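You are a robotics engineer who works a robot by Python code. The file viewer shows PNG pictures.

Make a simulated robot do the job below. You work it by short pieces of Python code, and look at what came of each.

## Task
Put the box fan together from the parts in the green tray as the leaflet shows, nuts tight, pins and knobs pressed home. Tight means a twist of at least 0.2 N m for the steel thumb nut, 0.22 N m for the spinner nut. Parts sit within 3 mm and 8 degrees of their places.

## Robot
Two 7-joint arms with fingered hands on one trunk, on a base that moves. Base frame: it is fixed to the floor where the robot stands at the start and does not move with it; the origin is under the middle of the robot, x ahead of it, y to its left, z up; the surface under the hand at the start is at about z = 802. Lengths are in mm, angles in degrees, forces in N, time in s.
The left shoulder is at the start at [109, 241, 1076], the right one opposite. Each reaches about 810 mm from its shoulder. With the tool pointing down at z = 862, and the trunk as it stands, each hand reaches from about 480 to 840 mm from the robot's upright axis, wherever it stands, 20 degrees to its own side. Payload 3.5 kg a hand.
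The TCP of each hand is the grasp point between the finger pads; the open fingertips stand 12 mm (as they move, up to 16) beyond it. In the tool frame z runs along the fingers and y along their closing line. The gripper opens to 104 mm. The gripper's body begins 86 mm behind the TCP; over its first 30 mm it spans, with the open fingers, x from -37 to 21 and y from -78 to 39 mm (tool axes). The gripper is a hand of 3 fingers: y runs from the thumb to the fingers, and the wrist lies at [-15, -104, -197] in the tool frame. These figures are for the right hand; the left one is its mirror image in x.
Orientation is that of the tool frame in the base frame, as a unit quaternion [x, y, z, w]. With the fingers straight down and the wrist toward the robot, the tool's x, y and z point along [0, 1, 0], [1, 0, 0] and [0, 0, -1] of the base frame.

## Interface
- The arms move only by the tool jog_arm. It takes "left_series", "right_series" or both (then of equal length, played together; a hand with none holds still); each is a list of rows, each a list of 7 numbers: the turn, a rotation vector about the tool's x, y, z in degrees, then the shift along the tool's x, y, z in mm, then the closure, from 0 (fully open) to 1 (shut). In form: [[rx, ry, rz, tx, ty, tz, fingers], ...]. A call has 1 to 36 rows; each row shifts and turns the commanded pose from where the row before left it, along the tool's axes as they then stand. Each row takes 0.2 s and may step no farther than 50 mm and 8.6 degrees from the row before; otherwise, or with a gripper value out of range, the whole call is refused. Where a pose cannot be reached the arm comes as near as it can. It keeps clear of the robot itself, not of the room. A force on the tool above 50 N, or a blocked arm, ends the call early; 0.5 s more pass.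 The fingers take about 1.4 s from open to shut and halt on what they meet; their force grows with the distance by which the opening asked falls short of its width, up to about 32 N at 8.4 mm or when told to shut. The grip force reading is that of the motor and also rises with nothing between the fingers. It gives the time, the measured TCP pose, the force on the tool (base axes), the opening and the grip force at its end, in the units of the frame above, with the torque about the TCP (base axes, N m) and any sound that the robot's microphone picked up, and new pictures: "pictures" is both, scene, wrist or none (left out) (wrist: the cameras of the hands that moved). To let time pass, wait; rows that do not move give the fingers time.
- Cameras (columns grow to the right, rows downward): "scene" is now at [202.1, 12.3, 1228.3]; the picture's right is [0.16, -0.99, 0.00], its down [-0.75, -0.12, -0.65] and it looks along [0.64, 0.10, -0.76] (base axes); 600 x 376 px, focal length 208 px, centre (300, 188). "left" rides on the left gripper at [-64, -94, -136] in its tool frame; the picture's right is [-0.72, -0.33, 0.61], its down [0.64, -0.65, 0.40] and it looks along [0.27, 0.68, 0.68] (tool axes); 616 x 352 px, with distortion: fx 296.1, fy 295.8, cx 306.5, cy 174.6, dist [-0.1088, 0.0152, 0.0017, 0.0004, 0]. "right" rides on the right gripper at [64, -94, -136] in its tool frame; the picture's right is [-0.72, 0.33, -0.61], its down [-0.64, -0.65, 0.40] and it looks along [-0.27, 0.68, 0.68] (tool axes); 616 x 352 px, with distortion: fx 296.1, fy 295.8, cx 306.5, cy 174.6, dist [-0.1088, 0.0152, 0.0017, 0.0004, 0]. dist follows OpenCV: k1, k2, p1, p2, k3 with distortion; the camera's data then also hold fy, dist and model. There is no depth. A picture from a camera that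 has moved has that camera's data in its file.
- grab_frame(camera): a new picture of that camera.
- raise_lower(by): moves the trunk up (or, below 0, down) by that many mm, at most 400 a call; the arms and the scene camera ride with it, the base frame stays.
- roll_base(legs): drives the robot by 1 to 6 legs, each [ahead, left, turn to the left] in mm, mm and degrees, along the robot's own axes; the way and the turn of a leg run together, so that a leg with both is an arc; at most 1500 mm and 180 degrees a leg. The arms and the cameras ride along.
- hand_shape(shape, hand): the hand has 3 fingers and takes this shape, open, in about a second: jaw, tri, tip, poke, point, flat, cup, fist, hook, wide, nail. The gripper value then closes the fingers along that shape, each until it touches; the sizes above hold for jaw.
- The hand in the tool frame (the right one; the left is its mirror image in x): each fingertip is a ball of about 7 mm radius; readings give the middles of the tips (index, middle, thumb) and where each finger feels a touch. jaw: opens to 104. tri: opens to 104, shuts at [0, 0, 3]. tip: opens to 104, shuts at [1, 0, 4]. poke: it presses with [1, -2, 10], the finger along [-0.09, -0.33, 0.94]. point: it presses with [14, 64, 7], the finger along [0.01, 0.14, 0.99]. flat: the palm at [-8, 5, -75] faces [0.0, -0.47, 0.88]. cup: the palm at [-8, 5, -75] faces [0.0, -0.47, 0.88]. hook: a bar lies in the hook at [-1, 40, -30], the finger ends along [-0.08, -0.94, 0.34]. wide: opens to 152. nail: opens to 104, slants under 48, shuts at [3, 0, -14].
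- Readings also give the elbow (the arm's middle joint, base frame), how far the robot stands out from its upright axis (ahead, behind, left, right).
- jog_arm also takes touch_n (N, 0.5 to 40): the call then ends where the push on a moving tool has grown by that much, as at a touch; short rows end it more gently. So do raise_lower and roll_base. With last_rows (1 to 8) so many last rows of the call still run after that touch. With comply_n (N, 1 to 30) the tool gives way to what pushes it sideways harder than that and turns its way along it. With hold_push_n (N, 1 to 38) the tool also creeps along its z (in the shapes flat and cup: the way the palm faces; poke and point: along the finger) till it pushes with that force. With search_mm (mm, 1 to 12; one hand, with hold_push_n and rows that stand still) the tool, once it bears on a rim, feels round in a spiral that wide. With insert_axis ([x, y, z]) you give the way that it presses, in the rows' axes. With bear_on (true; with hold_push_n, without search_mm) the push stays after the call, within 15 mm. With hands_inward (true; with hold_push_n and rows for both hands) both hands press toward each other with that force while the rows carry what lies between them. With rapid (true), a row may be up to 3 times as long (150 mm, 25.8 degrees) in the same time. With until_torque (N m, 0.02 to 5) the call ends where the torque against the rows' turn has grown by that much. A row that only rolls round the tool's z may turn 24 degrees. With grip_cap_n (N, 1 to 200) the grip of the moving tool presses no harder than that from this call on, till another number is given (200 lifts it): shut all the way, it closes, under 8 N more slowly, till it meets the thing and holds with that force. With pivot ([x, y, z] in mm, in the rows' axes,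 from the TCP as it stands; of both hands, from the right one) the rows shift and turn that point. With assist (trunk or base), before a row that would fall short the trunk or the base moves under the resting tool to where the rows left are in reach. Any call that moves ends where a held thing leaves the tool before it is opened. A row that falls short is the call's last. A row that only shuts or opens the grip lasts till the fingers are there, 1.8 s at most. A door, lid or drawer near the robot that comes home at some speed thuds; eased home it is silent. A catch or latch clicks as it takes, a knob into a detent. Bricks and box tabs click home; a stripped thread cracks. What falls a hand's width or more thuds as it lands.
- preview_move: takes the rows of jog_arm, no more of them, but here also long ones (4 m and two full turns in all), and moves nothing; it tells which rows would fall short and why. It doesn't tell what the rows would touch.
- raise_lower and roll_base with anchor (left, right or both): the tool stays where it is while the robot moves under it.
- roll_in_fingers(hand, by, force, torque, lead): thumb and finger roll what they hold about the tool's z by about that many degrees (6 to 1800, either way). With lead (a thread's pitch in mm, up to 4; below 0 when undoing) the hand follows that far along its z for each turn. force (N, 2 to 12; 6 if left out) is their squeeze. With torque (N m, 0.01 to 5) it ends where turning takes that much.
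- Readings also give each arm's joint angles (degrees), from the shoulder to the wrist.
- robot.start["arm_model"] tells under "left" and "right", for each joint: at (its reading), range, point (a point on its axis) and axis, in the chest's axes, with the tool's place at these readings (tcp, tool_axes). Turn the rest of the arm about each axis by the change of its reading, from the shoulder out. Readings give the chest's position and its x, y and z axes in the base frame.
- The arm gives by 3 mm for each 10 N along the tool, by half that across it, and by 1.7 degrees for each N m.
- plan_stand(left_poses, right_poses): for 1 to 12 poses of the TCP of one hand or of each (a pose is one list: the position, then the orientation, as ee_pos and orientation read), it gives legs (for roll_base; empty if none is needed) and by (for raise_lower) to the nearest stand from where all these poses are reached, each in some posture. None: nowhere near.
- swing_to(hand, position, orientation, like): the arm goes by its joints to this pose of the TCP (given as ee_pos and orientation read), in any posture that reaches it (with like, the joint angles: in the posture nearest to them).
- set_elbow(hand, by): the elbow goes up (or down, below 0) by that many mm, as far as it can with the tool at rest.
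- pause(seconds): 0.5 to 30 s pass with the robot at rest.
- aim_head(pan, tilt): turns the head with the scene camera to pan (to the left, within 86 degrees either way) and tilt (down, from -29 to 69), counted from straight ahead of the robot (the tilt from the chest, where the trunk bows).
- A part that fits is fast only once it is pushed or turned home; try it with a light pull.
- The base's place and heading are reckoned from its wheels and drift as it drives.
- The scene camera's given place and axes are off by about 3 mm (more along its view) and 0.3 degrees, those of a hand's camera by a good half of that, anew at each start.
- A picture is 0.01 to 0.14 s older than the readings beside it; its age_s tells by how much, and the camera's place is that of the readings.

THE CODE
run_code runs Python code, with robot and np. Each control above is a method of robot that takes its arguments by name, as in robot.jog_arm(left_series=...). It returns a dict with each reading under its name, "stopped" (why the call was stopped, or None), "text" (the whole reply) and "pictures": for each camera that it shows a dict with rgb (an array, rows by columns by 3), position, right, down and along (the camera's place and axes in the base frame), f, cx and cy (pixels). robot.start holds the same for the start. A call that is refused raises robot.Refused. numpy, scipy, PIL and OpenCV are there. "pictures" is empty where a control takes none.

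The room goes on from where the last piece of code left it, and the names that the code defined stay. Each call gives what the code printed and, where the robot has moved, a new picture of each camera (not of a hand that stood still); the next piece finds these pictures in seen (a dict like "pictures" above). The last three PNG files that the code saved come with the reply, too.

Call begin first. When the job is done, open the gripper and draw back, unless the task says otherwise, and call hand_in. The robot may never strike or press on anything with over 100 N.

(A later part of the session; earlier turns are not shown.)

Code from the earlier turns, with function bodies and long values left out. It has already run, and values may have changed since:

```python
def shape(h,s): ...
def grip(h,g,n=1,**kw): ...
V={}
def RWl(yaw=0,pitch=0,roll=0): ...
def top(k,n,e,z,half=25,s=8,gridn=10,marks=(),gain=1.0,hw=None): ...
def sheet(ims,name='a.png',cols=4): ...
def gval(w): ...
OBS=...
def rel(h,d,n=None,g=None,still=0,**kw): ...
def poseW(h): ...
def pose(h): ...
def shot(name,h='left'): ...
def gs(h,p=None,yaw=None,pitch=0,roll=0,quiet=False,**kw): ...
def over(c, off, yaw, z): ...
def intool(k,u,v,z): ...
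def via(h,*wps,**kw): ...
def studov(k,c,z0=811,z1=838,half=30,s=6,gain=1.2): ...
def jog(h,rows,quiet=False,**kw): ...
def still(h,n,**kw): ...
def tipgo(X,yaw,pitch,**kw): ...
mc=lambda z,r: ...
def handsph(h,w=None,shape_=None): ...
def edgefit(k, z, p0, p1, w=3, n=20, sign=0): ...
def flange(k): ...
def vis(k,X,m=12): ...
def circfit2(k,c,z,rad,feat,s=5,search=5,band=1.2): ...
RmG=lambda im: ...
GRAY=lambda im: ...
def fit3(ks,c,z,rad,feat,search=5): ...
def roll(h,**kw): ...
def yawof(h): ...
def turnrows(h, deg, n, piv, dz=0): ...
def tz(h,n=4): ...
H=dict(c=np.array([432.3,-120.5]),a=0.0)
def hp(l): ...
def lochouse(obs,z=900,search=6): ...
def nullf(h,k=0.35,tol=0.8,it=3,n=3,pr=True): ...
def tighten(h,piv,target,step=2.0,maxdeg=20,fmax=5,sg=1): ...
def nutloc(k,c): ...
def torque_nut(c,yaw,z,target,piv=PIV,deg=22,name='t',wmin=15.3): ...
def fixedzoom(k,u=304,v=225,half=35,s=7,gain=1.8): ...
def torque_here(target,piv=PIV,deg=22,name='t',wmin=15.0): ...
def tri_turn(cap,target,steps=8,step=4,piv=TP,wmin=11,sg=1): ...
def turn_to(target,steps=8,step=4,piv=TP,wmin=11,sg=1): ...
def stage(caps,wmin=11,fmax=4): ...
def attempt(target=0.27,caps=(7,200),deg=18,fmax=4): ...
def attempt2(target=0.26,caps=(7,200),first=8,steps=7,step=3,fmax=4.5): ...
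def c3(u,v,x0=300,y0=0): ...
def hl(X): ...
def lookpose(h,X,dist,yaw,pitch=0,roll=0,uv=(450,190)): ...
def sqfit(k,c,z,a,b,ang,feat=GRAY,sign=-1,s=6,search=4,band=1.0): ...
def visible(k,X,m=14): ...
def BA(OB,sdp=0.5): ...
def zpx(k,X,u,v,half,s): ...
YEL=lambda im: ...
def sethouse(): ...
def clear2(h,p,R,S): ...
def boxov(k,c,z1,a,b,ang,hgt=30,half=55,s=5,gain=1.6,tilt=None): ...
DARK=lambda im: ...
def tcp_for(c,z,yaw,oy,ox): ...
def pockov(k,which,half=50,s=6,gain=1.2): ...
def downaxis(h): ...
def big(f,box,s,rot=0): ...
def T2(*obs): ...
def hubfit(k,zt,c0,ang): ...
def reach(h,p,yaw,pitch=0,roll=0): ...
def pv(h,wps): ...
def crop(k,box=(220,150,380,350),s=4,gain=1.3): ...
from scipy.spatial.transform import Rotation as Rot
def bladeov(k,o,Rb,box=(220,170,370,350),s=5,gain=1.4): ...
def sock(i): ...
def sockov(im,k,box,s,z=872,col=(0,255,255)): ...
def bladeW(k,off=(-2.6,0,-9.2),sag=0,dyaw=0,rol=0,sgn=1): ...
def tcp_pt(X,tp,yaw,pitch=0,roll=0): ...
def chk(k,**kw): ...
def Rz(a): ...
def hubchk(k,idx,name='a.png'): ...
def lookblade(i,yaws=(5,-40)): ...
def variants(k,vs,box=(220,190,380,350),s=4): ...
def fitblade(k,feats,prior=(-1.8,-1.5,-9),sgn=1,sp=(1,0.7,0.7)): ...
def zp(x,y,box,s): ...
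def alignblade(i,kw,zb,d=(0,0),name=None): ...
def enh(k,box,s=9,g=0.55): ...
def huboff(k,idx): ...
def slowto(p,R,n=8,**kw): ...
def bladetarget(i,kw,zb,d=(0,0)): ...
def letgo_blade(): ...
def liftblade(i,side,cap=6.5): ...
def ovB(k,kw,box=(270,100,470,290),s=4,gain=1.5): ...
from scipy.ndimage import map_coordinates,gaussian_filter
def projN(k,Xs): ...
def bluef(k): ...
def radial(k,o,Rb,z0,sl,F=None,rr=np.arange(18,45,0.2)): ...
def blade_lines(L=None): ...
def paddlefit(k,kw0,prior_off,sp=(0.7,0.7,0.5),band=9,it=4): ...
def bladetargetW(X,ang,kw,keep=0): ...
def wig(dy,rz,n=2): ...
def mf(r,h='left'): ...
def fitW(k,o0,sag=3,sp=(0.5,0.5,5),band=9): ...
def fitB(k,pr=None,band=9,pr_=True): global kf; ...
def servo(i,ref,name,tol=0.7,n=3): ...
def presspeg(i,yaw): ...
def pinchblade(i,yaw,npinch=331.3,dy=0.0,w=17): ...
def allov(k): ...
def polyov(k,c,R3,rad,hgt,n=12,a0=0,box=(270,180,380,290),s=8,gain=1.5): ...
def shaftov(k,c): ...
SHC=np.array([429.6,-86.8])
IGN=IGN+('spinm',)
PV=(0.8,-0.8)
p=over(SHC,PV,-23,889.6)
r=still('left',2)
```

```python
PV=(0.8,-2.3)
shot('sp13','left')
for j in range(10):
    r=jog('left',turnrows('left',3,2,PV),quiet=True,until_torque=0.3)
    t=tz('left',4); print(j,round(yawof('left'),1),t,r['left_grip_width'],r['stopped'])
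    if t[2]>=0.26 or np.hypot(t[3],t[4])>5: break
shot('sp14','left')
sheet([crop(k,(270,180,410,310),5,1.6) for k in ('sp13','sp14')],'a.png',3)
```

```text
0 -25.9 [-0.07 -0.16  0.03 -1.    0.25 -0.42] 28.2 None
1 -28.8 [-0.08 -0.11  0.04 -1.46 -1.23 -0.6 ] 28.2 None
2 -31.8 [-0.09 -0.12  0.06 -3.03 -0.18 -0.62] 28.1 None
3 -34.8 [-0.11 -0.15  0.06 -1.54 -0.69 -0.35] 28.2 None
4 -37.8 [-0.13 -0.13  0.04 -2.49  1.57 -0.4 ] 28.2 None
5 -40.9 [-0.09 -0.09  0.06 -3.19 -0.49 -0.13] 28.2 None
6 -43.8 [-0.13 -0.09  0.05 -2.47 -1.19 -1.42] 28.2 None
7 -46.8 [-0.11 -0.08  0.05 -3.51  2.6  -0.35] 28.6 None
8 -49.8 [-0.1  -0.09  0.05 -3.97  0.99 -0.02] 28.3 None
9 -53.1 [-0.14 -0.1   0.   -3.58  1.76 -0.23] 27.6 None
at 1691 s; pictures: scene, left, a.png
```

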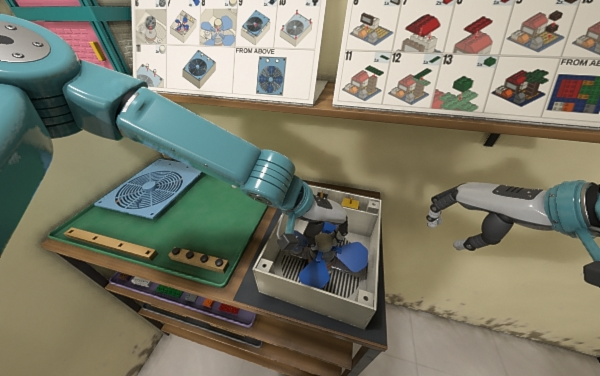

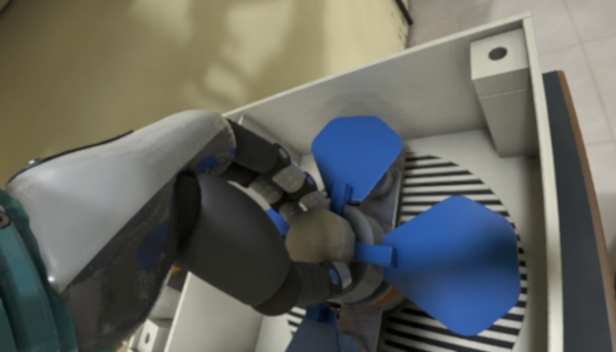

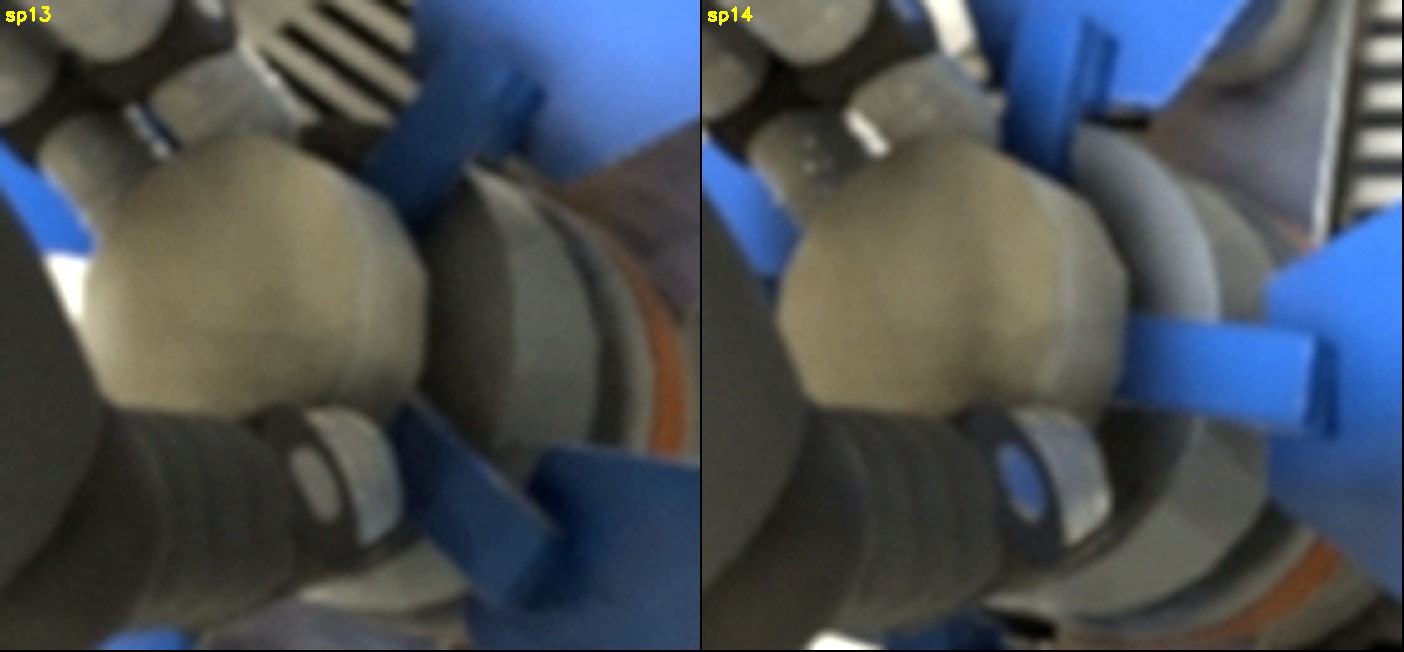

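```python
nullf('left')
r=jog('left',turnrows('left',30,6,PV,dz=0.08),until_torque=0.15); print(r['stopped']); t=tz('left'); print(t)
def regrip(back,cap=14,z=None):
    y=yawof('left'); p,R=poseW('left'); c=(p+R@np.array([*PV,0]))[:2]
    jog('left',[[0,0,0,0,0,0,gval(w)] for w in (38,46,54,54)],quiet=True)
    p=over(c,PV,y+back,z or p[2])
    rel('left',[0,0,3],n=1)
    gs('left',over(c,PV,y+back/2,p[2]+3),y+back/2,ignore=IGN,quiet=True)
    gs('left',p,y+back,ignore=IGN)
    r=grip('left',1,grip_cap_n=7); r=grip('left',1,grip_cap_n=cap); r=still('left',1)
    nullf('left')
if not r['stopped'] and t[2]<0.12:
    regrip(120)
    r=jog('left',turnrows('left',60,10,PV,dz=0.15),until_torque=0.15); print(r['stopped']); t=tz('left'); print(t)
    if not r['stopped'] and t[2]<0.12:
        nullf('left')
        r=jog('left',turnrows('left',60,10,PV,dz=0.15),until_torque=0.15); print(r['stopped']); t=tz('left'); print(t)
```

```text
null [-0.13 -0.1   0.01 -3.65  1.37 -0.7 ] 28.4 23.8
   null [-0.16 -0.09 -0.01 -1.25  0.45 -2.5 ] 27.6 24.2
   null [-0.13 -0.1   0.01  2.9   0.64 -2.83] 27.6 24.4
L [426.8 -89.4 888.8] yaw -83.0 z [ 0.   -0.01] F [ 0.6  1.9 -1. ] T [-0.15 -0.03  0.04] w 27.2 gf 24.0
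    left_touch: [[-6.1, 15.8, 2.8], [7.0, 17.6, 3.7], [0.0, -22.6, -1.3]]
None
[-0.18 -0.04  0.06 -0.13  2.86 -0.73]
L [427.  -89.6 891.5] yaw -83.0 z [0. 0.] F [0.8 0.4 0.4] T [ 0.   -0.02  0.04] w 52.8 gf 0.0
L [429.3 -86.3 889.2] yaw 37.1 z [-0.  0.] Fm [ 0.7  0.2 -0.2] T [ 0.01 -0.02 -0.02] w 52.8 gf 0.1
L [429.3 -86.3 889.2] yaw 37.1 z [-0.  0.] Fm [ 0.2  0.1 -0. ] T [-0.03 -0.02  0.03] w 35.8 gf 7.1
    left_touch: [[-7.2, 19.4, 2.1], [7.2, 17.6, 0.9], [-0.8, -22.5, 2.8]]
L [429.3 -86.3 889.2] yaw 37.1 z [-0.  0.] Fm [-0.1  0.7 -0.3] T [-0.02  0.02 -0.06] w 32.0 gf 14.4
    left_touch: [[-7.9, 18.0, 3.3], [8.6, 16.2, 2.1], [-0.7, -22.2, 3.0]]
L [429.3 -86.3 889.2] yaw 37.1 z [-0.  0.] Fm [ 0.1  1.3 -0.3] T [-0.07  0.03 -0.03] w 31.8 gf 13.8
    left_touch: [[-7.5, 18.0, 3.4], [8.2, 17.3, 1.8], [-1.1, -22.0, 3.0]]
   null [-0.04  0.06 -0.03 -0.23  1.04 -0.03] 31.7 14.1
   null [-0.05  0.06 -0.04 -0.47  1.78  0.07] 31.6 14.0
   null [-0.05  0.02 -0.05 -0.72  1.17  0.13] 31.7 13.7
L [428.7 -86.3 889.6] yaw -22.8 z [-0.    0.01] F [2.6 0.1 0.8] T [0.01 0.02 0.11] w 30.2 gf 13.8
    left_touch: [[-7.2, 19.0, 3.1], [7.4, 18.1, 3.4], [-0.6, -21.1, 3.0]]
None
[-0.01  0.04  0.12  2.34 -0.43  0.23]
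   null [ 0.01  0.01  0.11  2.38 -0.99 -0.23] 30.2 13.7
   null [ 0.01  0.    0.09  0.49  3.01 -2.57] 30.9 14.3
   null [ 0.    0.04  0.03  0.23  1.15 -3.17] 31.3 14.3
L [429.3 -86.  889.2] yaw -67.3 z [ 0.   -0.01] F [ 1.4  0.7 -0.4] T [-0.13  0.01  0.14] w 31.7 gf 13.9 STOP stopped in row 9 (left hand): the torque grew by the amount asked; the comm
    left_touch: [[-9.3, 19.8, 5.9], [7.3, 16.8, 1.1], [1.5, -21.9, -0.1]]
stopped in row 9 (left hand): the torque grew by the amount asked; the commanded pose is now the measured one
[-0.14  0.01  0.09  2.77  0.93 -0.1 ]
at 1726 s; pictures: scene, left
```

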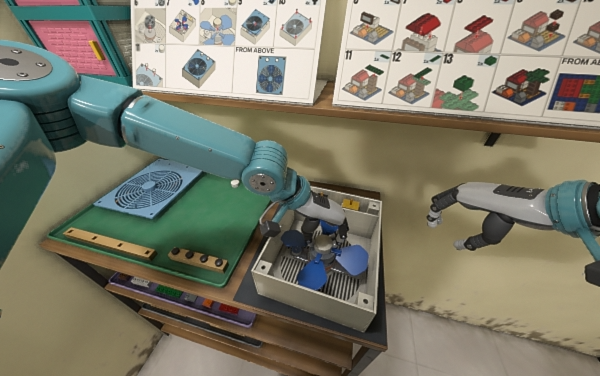

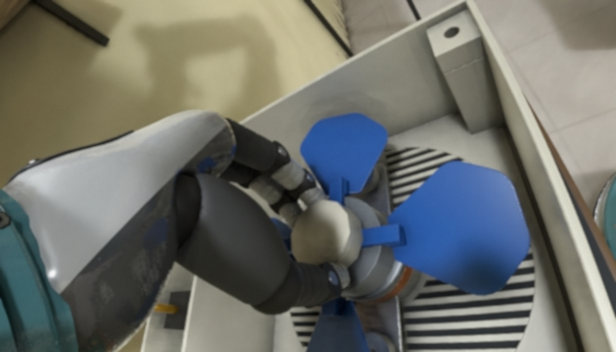

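```python
r=jog('left',[[0,0,0,0,0,0,gval(w)] for w in (38,46,54,54)])
r=rel('left',[0,0,35],n=3,touch_n=3)
print(H)
gs('left',[470,-10,960],-35); shot('hs1','left')
gs('left',[440,0,960],10); shot('hs2','left')
sheet([top(k,450,-88,897.5,half=160,s=2.8,gridn=40,marks=[tuple(hp(l)) for l in ((-98.5,97.7),(-98.5,-97.7),(147.5,97.7),(147.5,-97.7))]) for k in ('hs1','hs2')],'a.png',2)
```

```text
L [429.  -86.  888.5] yaw -67.6 z [0. 0.] Fm [ 0.6  0.1 -0.3] T [0.03 0.   0.  ] w 52.9 gf 0.1
L [428.7 -86.6 923.4] yaw -67.6 z [0. 0.] F [-0.4 -0.3 -0.4] T [ 0.   -0.02  0.01] w 52.9 gf 0.0
{'c': array([428.4, -88. ]), 'a': -3.3}
L [469.7  -9.2 959. ] yaw -35.2 z [0. 0.] Fm [ 0.1 -0.2 -0.1] T [-0.    0.01 -0.01] w 52.8 gf 0.1
L [440.5  -0.6 960.9] yaw 9.9 z [-0.  0.] Fm [-0.  -0.  -0.4] T [-0.   -0.04  0.03] w 52.8 gf 0.1
at 1737 s; pictures: scene, left, a.png
```

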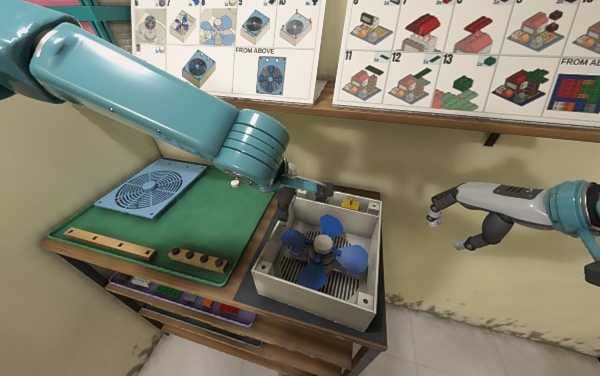

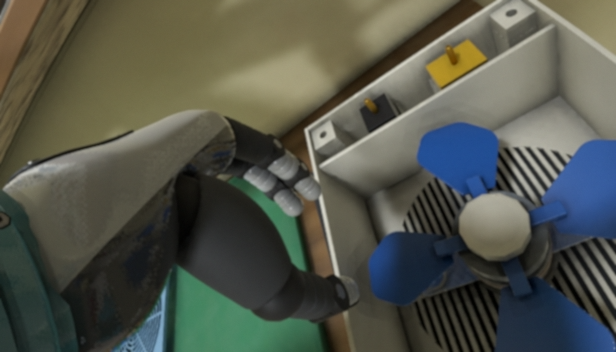

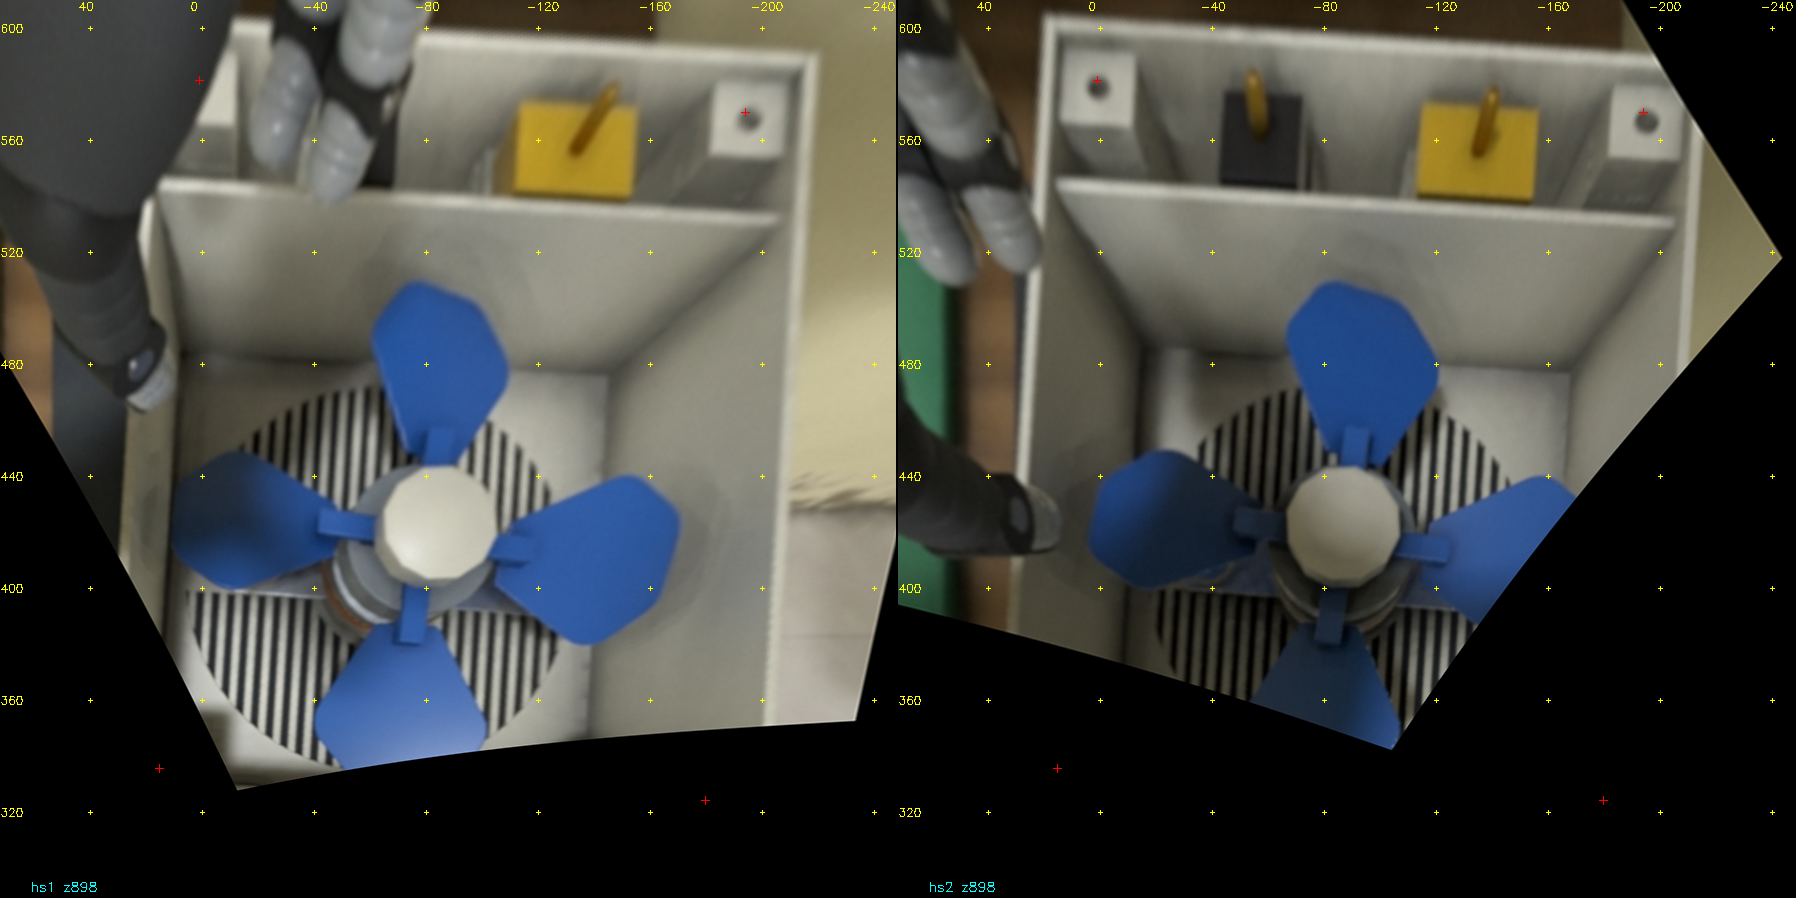

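```python
try:
    print(lochouse([('hs1',[3]),('hs2',[2,3])],z=897.5))
except Exception as e:
    print('err',e)
print(H)
sheet([top(k,427,-87,876.2,half=52,s=8,gain=1.3) for k in ('hs1','hs2')],'a.png',2)
```

```text
err 3
{'c': array([428.4, -88. ]), 'a': -3.3}
at 1737 s; pictures: a.png
```

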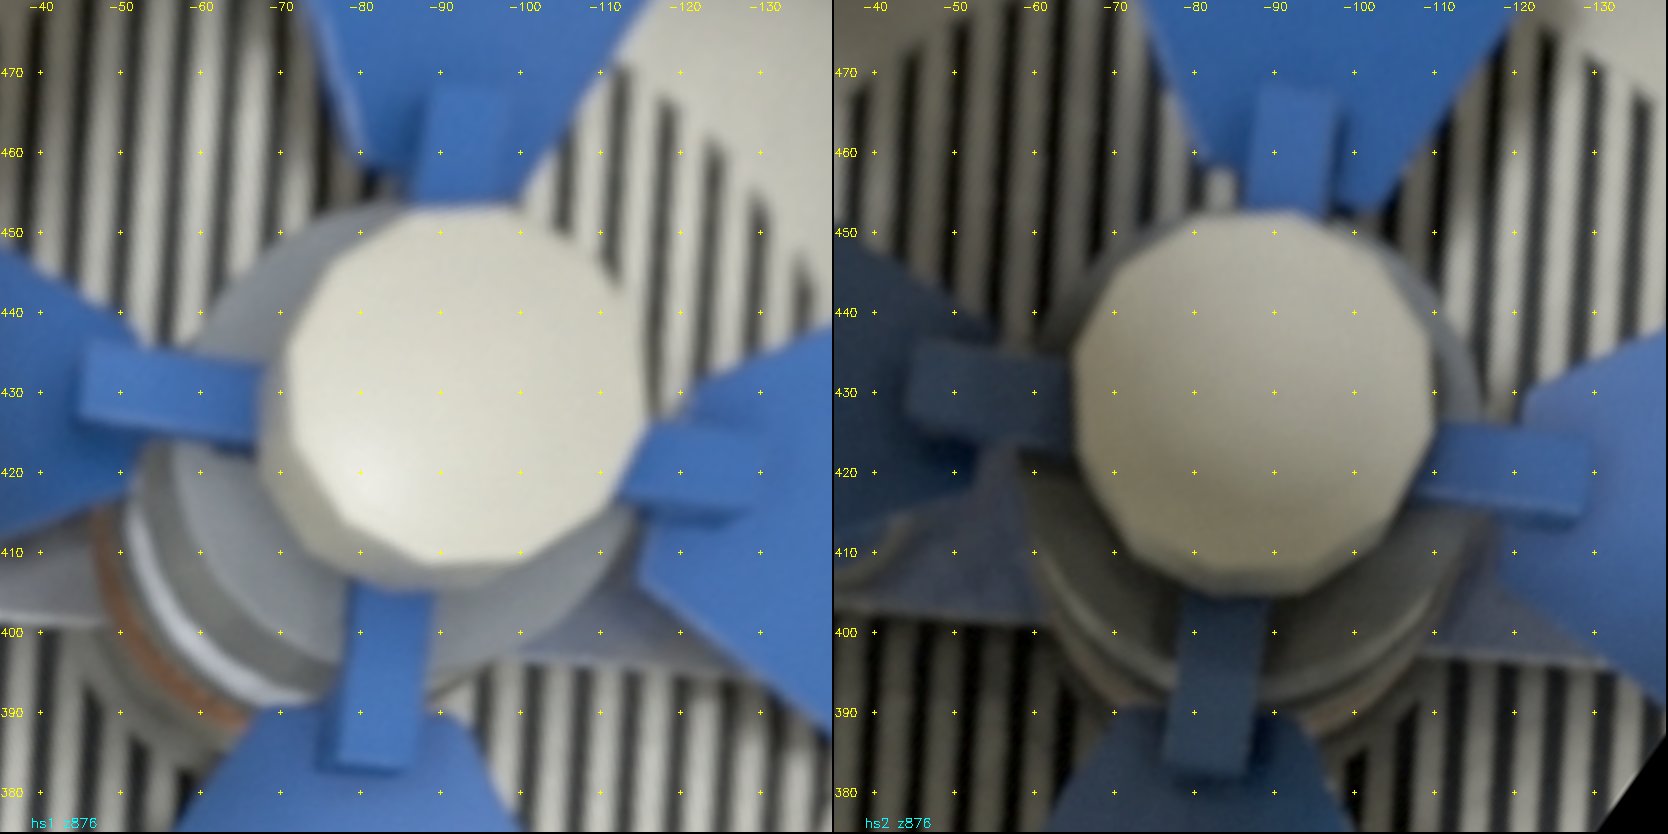

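```python
H['c']=np.array([425.7,-87.6]); H['a']=-3.6; SHC=np.array([426.0,-87.3]); HC=SHC.copy(); HA=-7.7
OBS['spinm']=('c',426,-87.3,21.2,892); OBS['hubm']=('c',426,-87.3,30,872); OBS['shaft']=('c',426,-87.3,6,884); OBS['motor']=('c',426,-87.3,32,846)
def nutgrip(yaw,cap=20,z=889.0):
    R=RWl(yaw,3,0); p=np.r_[SHC,z]-R@np.array([0.5,-1.5,0])
    gs('left',p+[0,0,25],yaw,3,0,ignore=IGN,quiet=True); gs('left',p,yaw,3,0,ignore=IGN,touch_n=3)
    r=grip('left',1,grip_cap_n=7); nullf('left')
    r=grip('left',1,grip_cap_n=14); r=grip('left',1,grip_cap_n=cap); r=still('left',1)
    nullf('left',k=0.2)
def turnW(deg,n=2):
    # turn clockwise about the vertical through the nut, as held
    p,R=poseW('left'); c=p+R@np.array([0.5,-2.0,0]); rows=[]
    for j in range(n):
        Q=Rz(-deg/n); p2=c+Q@(p-c); R2=Q@R
        rows.append([*Rot.from_matrix(R.T@R2).as_rotvec(degrees=True),*(R.T@(p2-p)),1]); p,R=p2,R2
    return rows
nutgrip(34)
shot('sp15','left')
for j in range(16):
    r=jog('left',turnW(4),quiet=True,until_torque=0.25)
    t=tz('left',4); print(j,round(yawof('left'),1),t,r['left_grip_width'],r['stopped'])
    if t[2]>=0.275 or np.hypot(t[3],t[4])>5: break
    if np.hypot(t[3],t[4])>2.5:
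        R=poseW('left')[1]; jog('left',[[0,0,0,*(R.T@np.array([t[3],t[4],0])*0.12),1]],quiet=True)
print(r['left_touch'] if 'left_touch' in r else '')
shot('sp16','left')
sheet([crop(k,(270,180,410,310),5,1.6) for k in ('sp15','sp16')],'a.png',3)
```

```text
L [427.1 -86.6 888.4] yaw 34.3 z [0.05 0.03] Fm [-0.1  0.  -0. ] T [ 0.04  0.02 -0.01] w 52.8 gf 0.1
L [427.1 -86.6 888.4] yaw 34.3 z [0.05 0.03] Fm [ 0.2 -0.  -0. ] T [ 0.   -0.02  0.08] w 32.9 gf 6.9
    left_touch: [[-8.8, 18.4, 4.8], [7.1, 16.4, 3.3], [2.0, -23.3, 3.0]]
   null [-0.02  0.02  0.06 -0.03  0.64 -0.13] 32.9 6.9
L [427.1 -86.6 888.4] yaw 34.5 z [0.04 0.03] Fm [0.8 1.1 0.1] T [-0.    0.01  0.14] w 32.3 gf 13.9
    left_touch: [[-9.7, 19.4, 6.4], [8.5, 16.8, 1.7], [1.8, -23.1, 2.7]]
L [427.1 -86.6 888.4] yaw 34.7 z [0.04 0.03] Fm [ 0.7  0.5 -0.1] T [-0.05 -0.01  0.16] w 30.7 gf 20.3
    left_touch: [[-9.2, 17.4, 6.3], [7.3, 16.7, 2.9], [0.6, -22.4, 3.5]]
L [427.1 -86.6 888.4] yaw 34.5 z [0.05 0.03] Fm [ 0.7  0.5 -0.2] T [-0.03  0.02  0.14] w 30.7 gf 20.0
    left_touch: [[-9.6, 17.8, 5.1], [7.0, 17.3, 2.7], [0.7, -23.2, 2.1]]
   null [-0.02  0.    0.16  0.3   0.92 -0.27] 30.6 20.2
   null [-0.03  0.01  0.19  0.3   1.12  0.1 ] 30.5 20.1
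   null [-0.04  0.01  0.15  0.83 -2.1  -0.17] 30.7 20.3
0 30.8 [-0.04 -0.02  0.22  0.06 -2.42 -0.1 ] 29.2 None
1 26.7 [-0.01  0.02  0.17  0.   -0.68 -2.72] 28.8 None
2 22.7 [-0.04  0.    0.15 -1.14  0.53 -2.35] 28.6 None
3 18.6 [-0.03 -0.01  0.21 -2.49  2.43  0.1 ] 28.5 None
4 14.7 [-0.04  0.02  0.21 -3.34  1.01 -1.8 ] 28.5 None
5 10.9 [-0.04 -0.01  0.26 -1.32 -0.78 -0.32] 28.2 None
6 6.9 [-0.04 -0.04  0.35 -1.05 -0.08 -0.35] 28.1 None
[[-6.8, 17.2, 3.7], [8.4, 17.4, 3.4], [1.4, -22.5, 3.9]]
at 1766 s; pictures: scene, left, a.png
```

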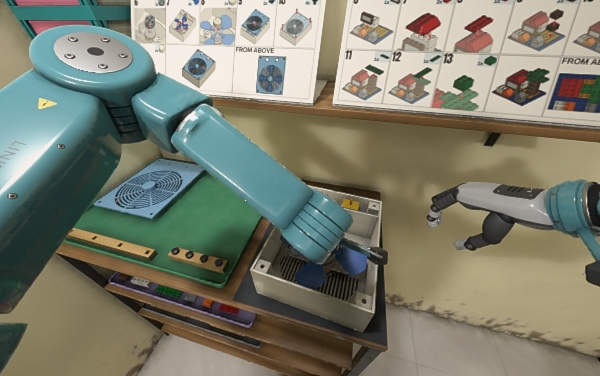

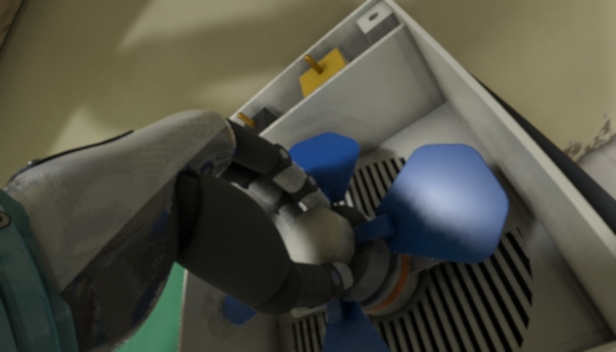

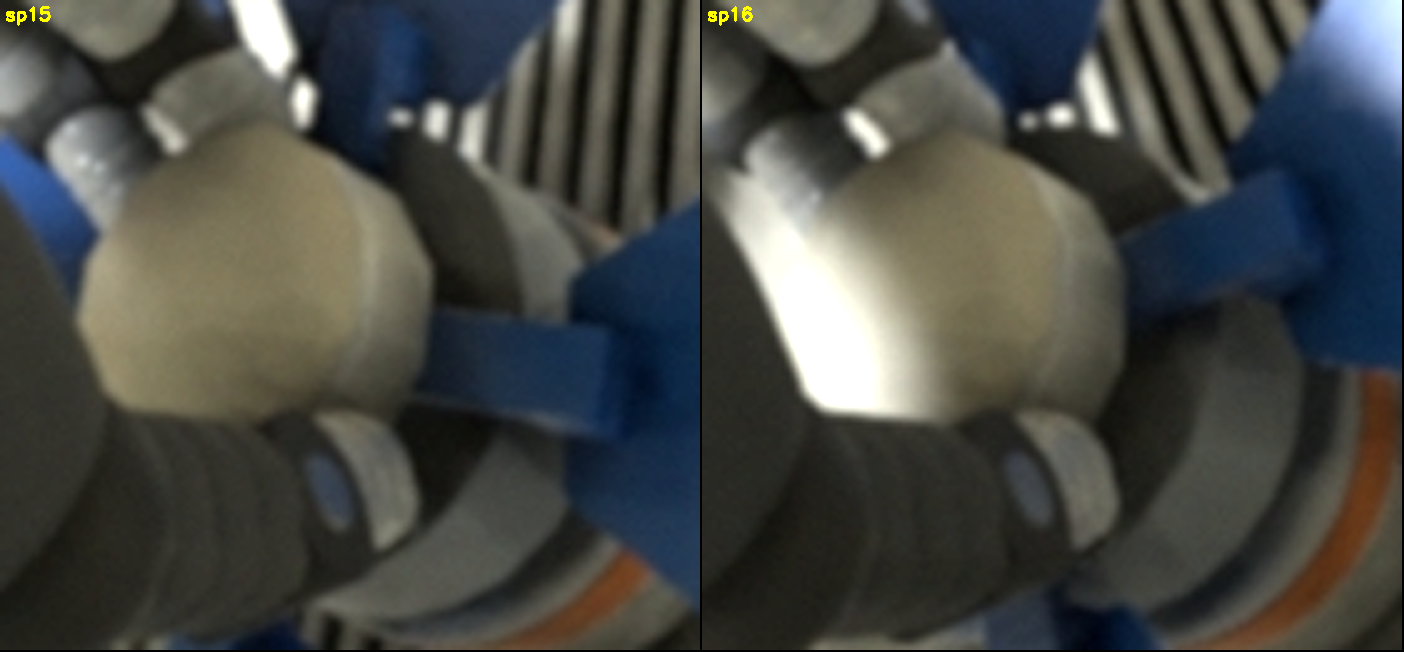

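```python
print(tz('left',8))
r=jog('left',turnW(2),until_torque=0.08); print(r['stopped'], [l for l in r['text'].split('\n') if 'sound' in l or 'hear' in l])
print(tz('left',8))
shot('sp17','left')
r=jog('left',[[0,0,0,0,0,0,gval(w)] for w in (36,44,54,54)])
r=rel('left',[0,0,35],n=3,touch_n=3)
gs('left',[470,-15,945],-45); shot('hs3','left')
gs('left',[430,-5,940],5); shot('hs4','left')
sheet([top(k,427,-87,876.2,half=52,s=8,gain=1.3) for k in ('hs3','hs4')],'a.png',2)
```

```text
[-0.06 -0.03  0.37 -0.32 -0.78 -0.45]
L [427.7 -87.8 887.9] yaw 7.0 z [0.05 0.  ] F [-0.9 -2.4 -0.1] T [-0.11 -0.03  0.41] w 28.2 gf 19.8 STOP stopped in row 2 (left hand): the torque grew by the amount asked; the comm
    left_touch: [[-7.4, 17.3, 5.4], [7.9, 17.5, 3.8], [3.7, -25.3, 4.2]]
stopped in row 2 (left hand): the torque grew by the amount asked; the commanded pose is now the measured one []
[-0.11 -0.03  0.4  -0.49 -0.33  2.25]
L [427.7 -87.7 888. ] yaw 6.2 z [0.05 0.  ] Fm [0.1 0.2 1.4] T [-0.04 -0.04 -0.02] w 54.6 gf 0.0
    left_touch: [[-12.9, 36.6, 12.2], -, -]
L [427.8 -88.1 922.5] yaw 6.2 z [0.05 0.  ] F [-0.6  0.4  0. ] T [0.03 0.01 0.02] w 54.1 gf 0.0
L [472.1 -15.1 944.4] yaw -44.9 z [ 0. -0.] Fm [-0.3  0.   0. ] T [ 0.02 -0.01 -0.01] w 54.1 gf 0.1
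L [428.9  -5.7 940.7] yaw 5.1 z [-0. -0.] Fm [ 0.6  0.2 -0.1] T [0.01 0.   0.  ] w 54.1 gf 0.0
at 1783 s; pictures: scene, left, a.png
```

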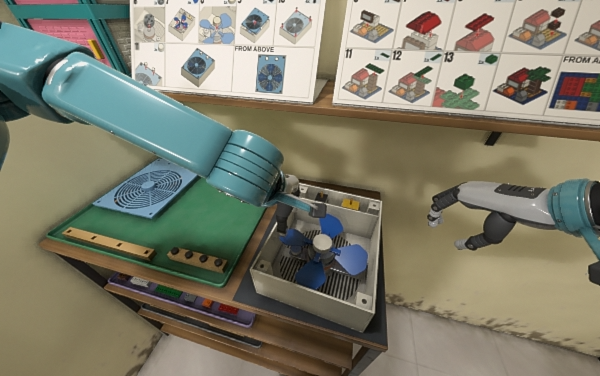

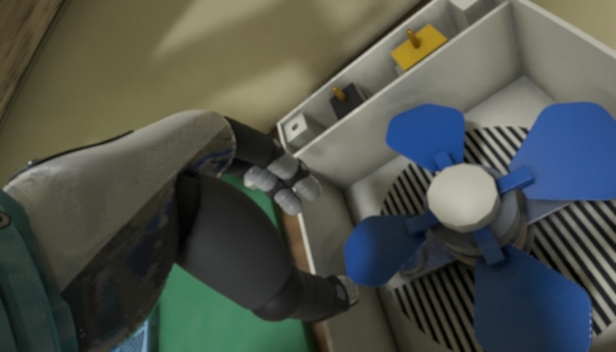

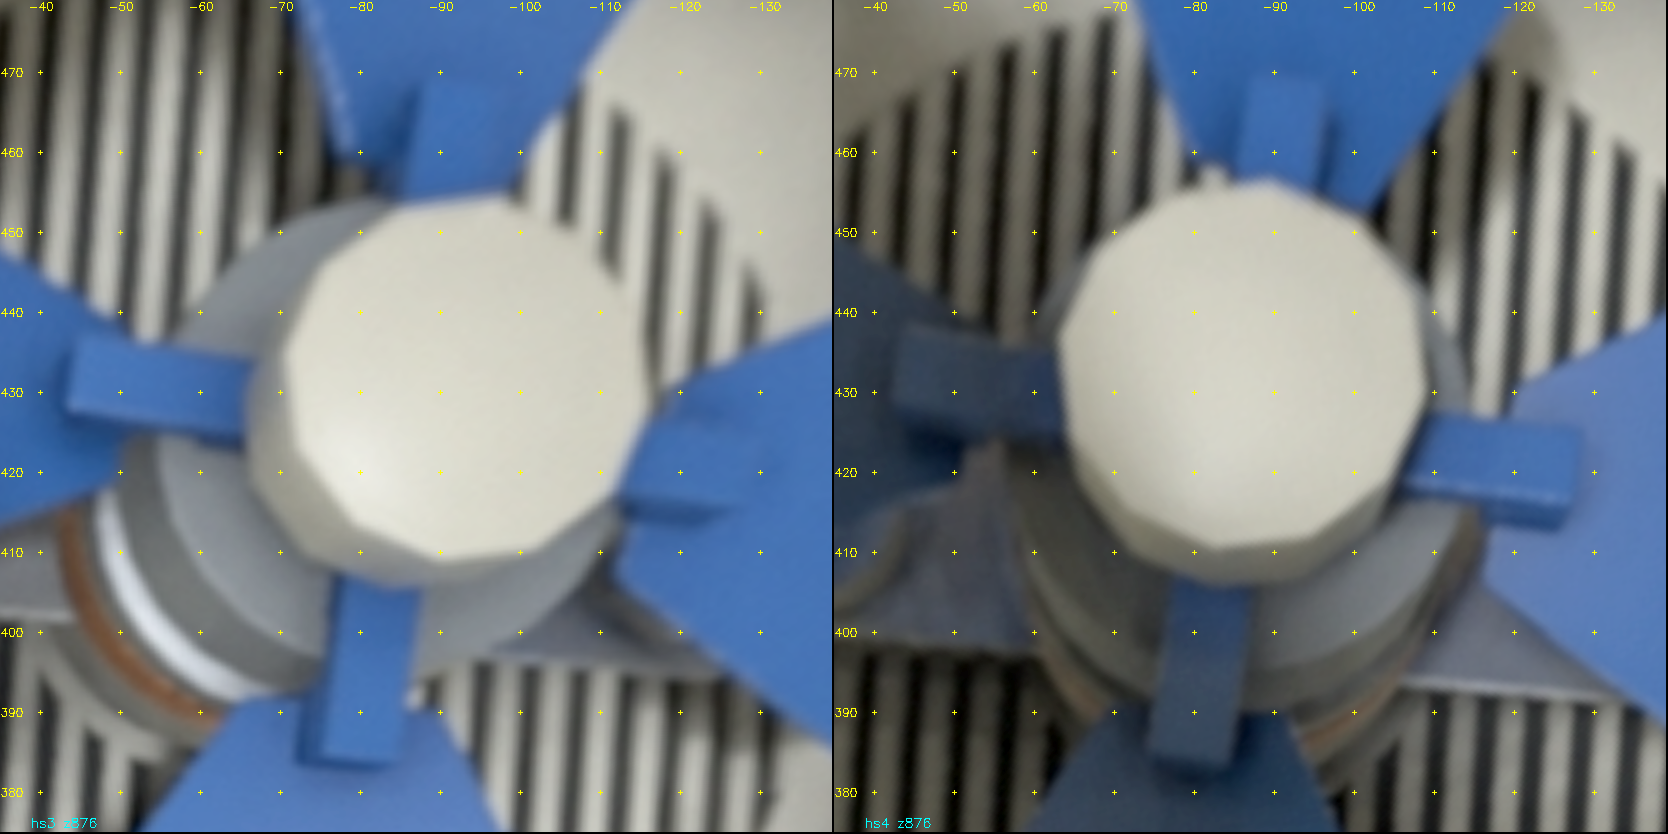

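```python
SHC=np.array([426.4,-86.6])
def nutgrip(yaw,cap=20,z=890.5,pit=2):
    R=RWl(yaw,pit,0); p=np.r_[SHC,z]-R@np.array([0.5,-1.5,0])
    gs('left',p+[0,0,25],yaw,pit,0,ignore=IGN,quiet=True); gs('left',p,yaw,pit,0,ignore=IGN,touch_n=3)
    r=grip('left',1,grip_cap_n=7); nullf('left')
    r=grip('left',1,grip_cap_n=14); r=grip('left',1,grip_cap_n=cap); r=still('left',1)
    nullf('left',k=0.15)
nutgrip(40)
shot('sp18','left')
for j in range(8):
    r=jog('left',turnW(2.5),quiet=True,until_torque=0.25)
    t=tz('left',5); print(j,round(yawof('left'),1),round(poseW('left')[0][2],1),t,r['left_grip_width'],r['left_touch'],r['stopped'])
    if t[2]>=0.33 or np.hypot(t[3],t[4])>5: break
    if np.hypot(t[3],t[4])>2.5:
        R=poseW('left')[1]; jog('left',[[0,0,0,*(R.T@np.array([t[3],t[4],0])*0.12),1]],quiet=True)
shot('sp19','left')
sheet([crop(k,(270,180,410,310),5,1.6) for k in ('sp18','sp19')],'a.png',3)
```

```text
L [427.7 -85.3 889.7] yaw 39.6 z [0.02 0.02] Fm [-0.2 -0.  -0.3] T [-0.02 -0.   -0.02] w 54.1 gf 0.1
L [427.6 -84.9 889.2] yaw 39.6 z [0.02 0.02] Fm [0.  0.1 0. ] T [-0.01 -0.02  0.06] w 34.7 gf 5.4
    left_touch: [[-7.3, 16.7, 2.4], [7.3, 17.3, 1.3], [0.0, -22.6, 1.0]]
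   null [-0.01  0.03  0.01  0.38 -0.31 -0.97] 33.9 6.9
L [428.  -84.8 889.1] yaw 39.8 z [0.03 0.02] Fm [-0.7  0.2 -0. ] T [-0.02  0.02  0.09] w 32.8 gf 13.9
    left_touch: [[-8.2, 16.9, 1.6], [7.2, 18.0, 1.7], [-0.1, -23.4, 1.8]]
L [428.  -84.8 889.1] yaw 40.0 z [0.03 0.02] Fm [-3.5  1.2  0. ] T [0.   0.   0.06] w 30.9 gf 20.1
    left_touch: [[-7.1, 16.4, 1.9], [7.3, 16.4, 1.5], [0.8, -23.3, 2.5]]
L [428.  -84.8 889.1] yaw 40.1 z [0.03 0.02] Fm [-2.3  1.6 -0.4] T [-0.02  0.03  0.06] w 30.9 gf 19.9
    left_touch: [[-7.5, 15.5, 2.2], [6.8, 16.6, 3.0], [0.5, -23.6, 2.0]]
   null [-0.02  0.03  0.06 -1.11  2.63  0.17] 30.9 20.2
   null [-0.01  0.03  0.06 -1.35  1.99  0.57] 30.8 19.6
   null [-0.01  0.05  0.03 -1.39  2.49  0.07] 30.7 20.2
0 37.7 889.1 [ 0.03  0.01  0.12 -1.03  2.67  0.34] 29.7 [[-8.1, 16.9, 2.7], [7.2, 17.3, 3.0], [-0.6, -21.5, 2.3]] None
1 35.5 888.9 [ 0.04 -0.02  0.24 -1.6   2.02  0.2 ] 29.5 [[-6.9, 16.7, 3.6], [7.0, 17.0, 3.2], [-1.1, -22.7, 0.6]] None
2 33.1 888.7 [ 0.01 -0.02  0.29 -1.88 -0.39 -0.32] 30.0 [[-6.8, 16.4, 3.1], [7.2, 17.3, 2.9], [-0.4, -23.8, 1.1]] None
3 30.3 888.7 [ 0.05 -0.1   0.19 -1.69  2.19 -3.22] 29.1 [[-7.2, 17.0, 3.6], [6.5, 16.7, 2.9], [1.6, -23.7, 1.0]] None
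4 27.7 888.8 [ 0.05 -0.07  0.13 -2.34  2.74 -2.8 ] 29.3 [[-9.0, 16.9, 3.0], [5.6, 15.7, 2.7], [-0.5, -22.1, 1.6]] None
5 25.2 888.6 [ 0.06 -0.06  0.17 -0.06  2.1  -3.04] 29.3 [[-8.5, 16.5, 3.0], [6.4, 15.5, 2.5], [-1.3, -23.2, 0.9]] None
6 23.2 888.6 [ 0.06 -0.05  0.27 -1.18  0.14 -2.76] 29.6 [[-8.2, 17.1, 2.7], [5.5, 16.9, 2.5], [-1.5, -22.2, 0.6]] None
7 20.4 888.6 [ 0.07 -0.07  0.35  1.32  0.22 -2.4 ] 29.0 [[-7.7, 17.6, 3.9], [5.6, 16.9, 3.5], [-0.9, -22.0, 1.3]] None
at 1817 s; pictures: scene, left, a.png
```

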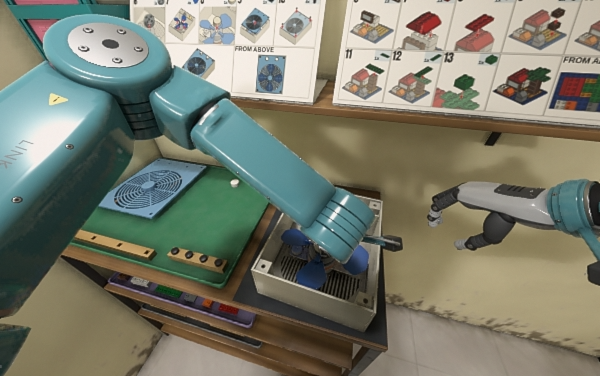

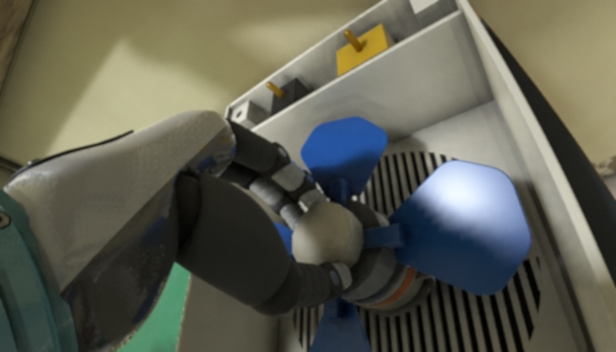

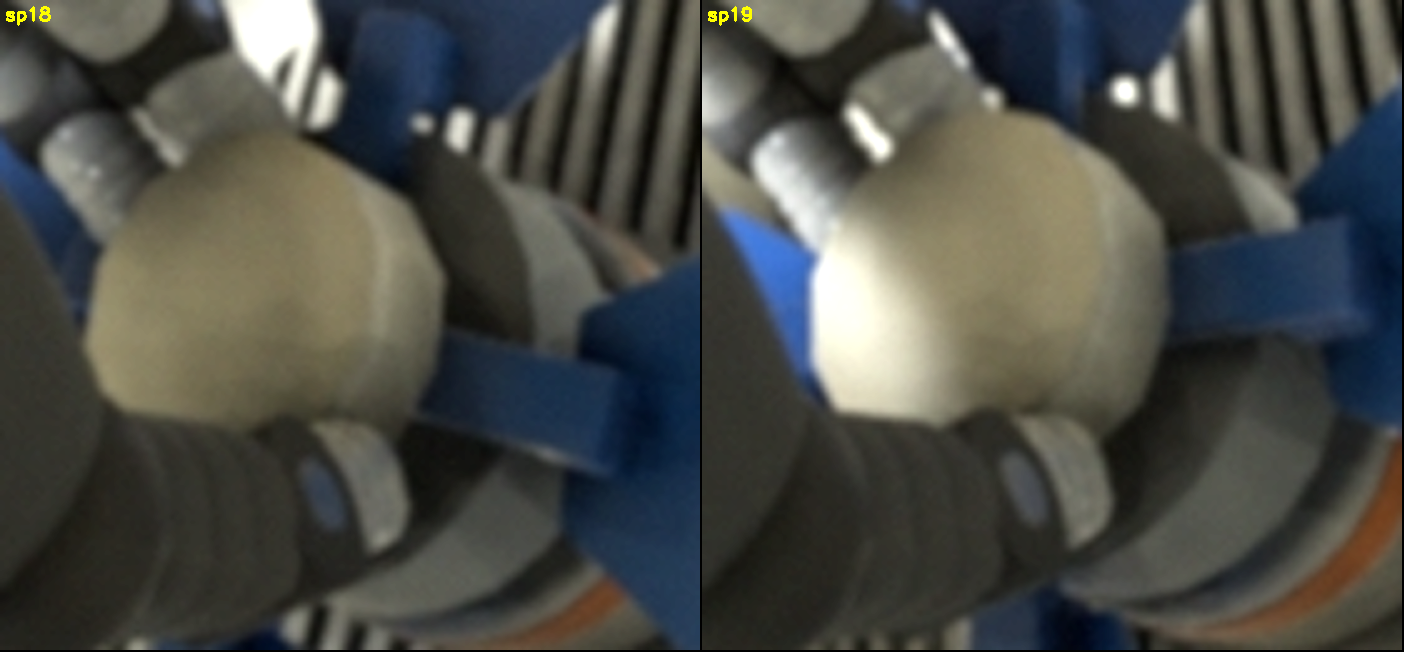

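```python
print(tz('left',6))
r=jog('left',[[0,0,0,0,0,0,gval(w)] for w in (36,44,54,54)])
r=rel('left',[0,0,35],n=3,touch_n=3)
gs('left',[430,-5,940],5); shot('hs5','left')
def nutphase(k,c0,z=891.5):
    f=gaussian_filter(V[k]['rgb'].astype(float)[...,0],0.6); best=[]
    for dn in np.arange(-3,3.1,0.5):
      for de in np.arange(-3,3.1,0.5):
        for a0 in np.arange(-15,15,1.0):
            a=np.radians(a0+15+30*np.arange(12)); nrm=np.c_[np.cos(a),np.sin(a)]; tg=np.c_[-np.sin(a),np.cos(a)]
            P_=(nrm[:,None]*20.5+tg[:,None]*np.array([-4.5,-2.5,2.5,4.5])[None,:,None]).reshape(-1,2)+c0+[dn,de]; N_=np.repeat(nrm,4,0)
            qi=projN(k,np.c_[P_-0.7*N_,np.full(48,z)]); qo=projN(k,np.c_[P_+0.7*N_,np.full(48,z)])
            best.append((np.mean(map_coordinates(f,[qi[:,1],qi[:,0]],order=1)-map_coordinates(f,[qo[:,1],qo[:,0]],order=1)),a0,dn,de))
    b=max(best); print(k,'vertex angle',b[1],'centre',c0+[b[2],b[3]],round(b[0],1))
for k in ('hs2','hs4','hs5'): nutphase(k,np.array([426.5,-86.5]))
sheet([top(k,427,-87,876.2,half=52,s=8,gain=1.3) for k in ('hs4','hs5')],'a.png',2)
```

```text
[ 0.05 -0.09  0.35  1.38 -0.01 -2.5 ]
L [427.6 -83.5 889.2] yaw 19.9 z [0.03 0.01] Fm [ 0.5  0.4 -1.6] T [-0.01 -0.02 -0.02] w 52.9 gf 0.0
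L [427.6 -83.8 924.6] yaw 19.9 z [0.03 0.01] F [ 0.9 -0.3  0.8] T [ 0.   -0.02  0.01] w 52.9 gf 0.0
L [430.2  -6.7 941.6] yaw 5.1 z [ 0.01 -0.  ] Fm [ 0.2 -0.3 -0.2] T [ 0.   -0.02 -0.01] w 52.9 gf 0.0
hs2 vertex angle -13.0 centre [425. -87.] 44.9
hs4 vertex angle -7.0 centre [426.5 -85.5] 67.4
hs5 vertex angle 13.0 centre [426.5 -87. ] 67.9
at 1826 s; pictures: scene, left, a.png
```

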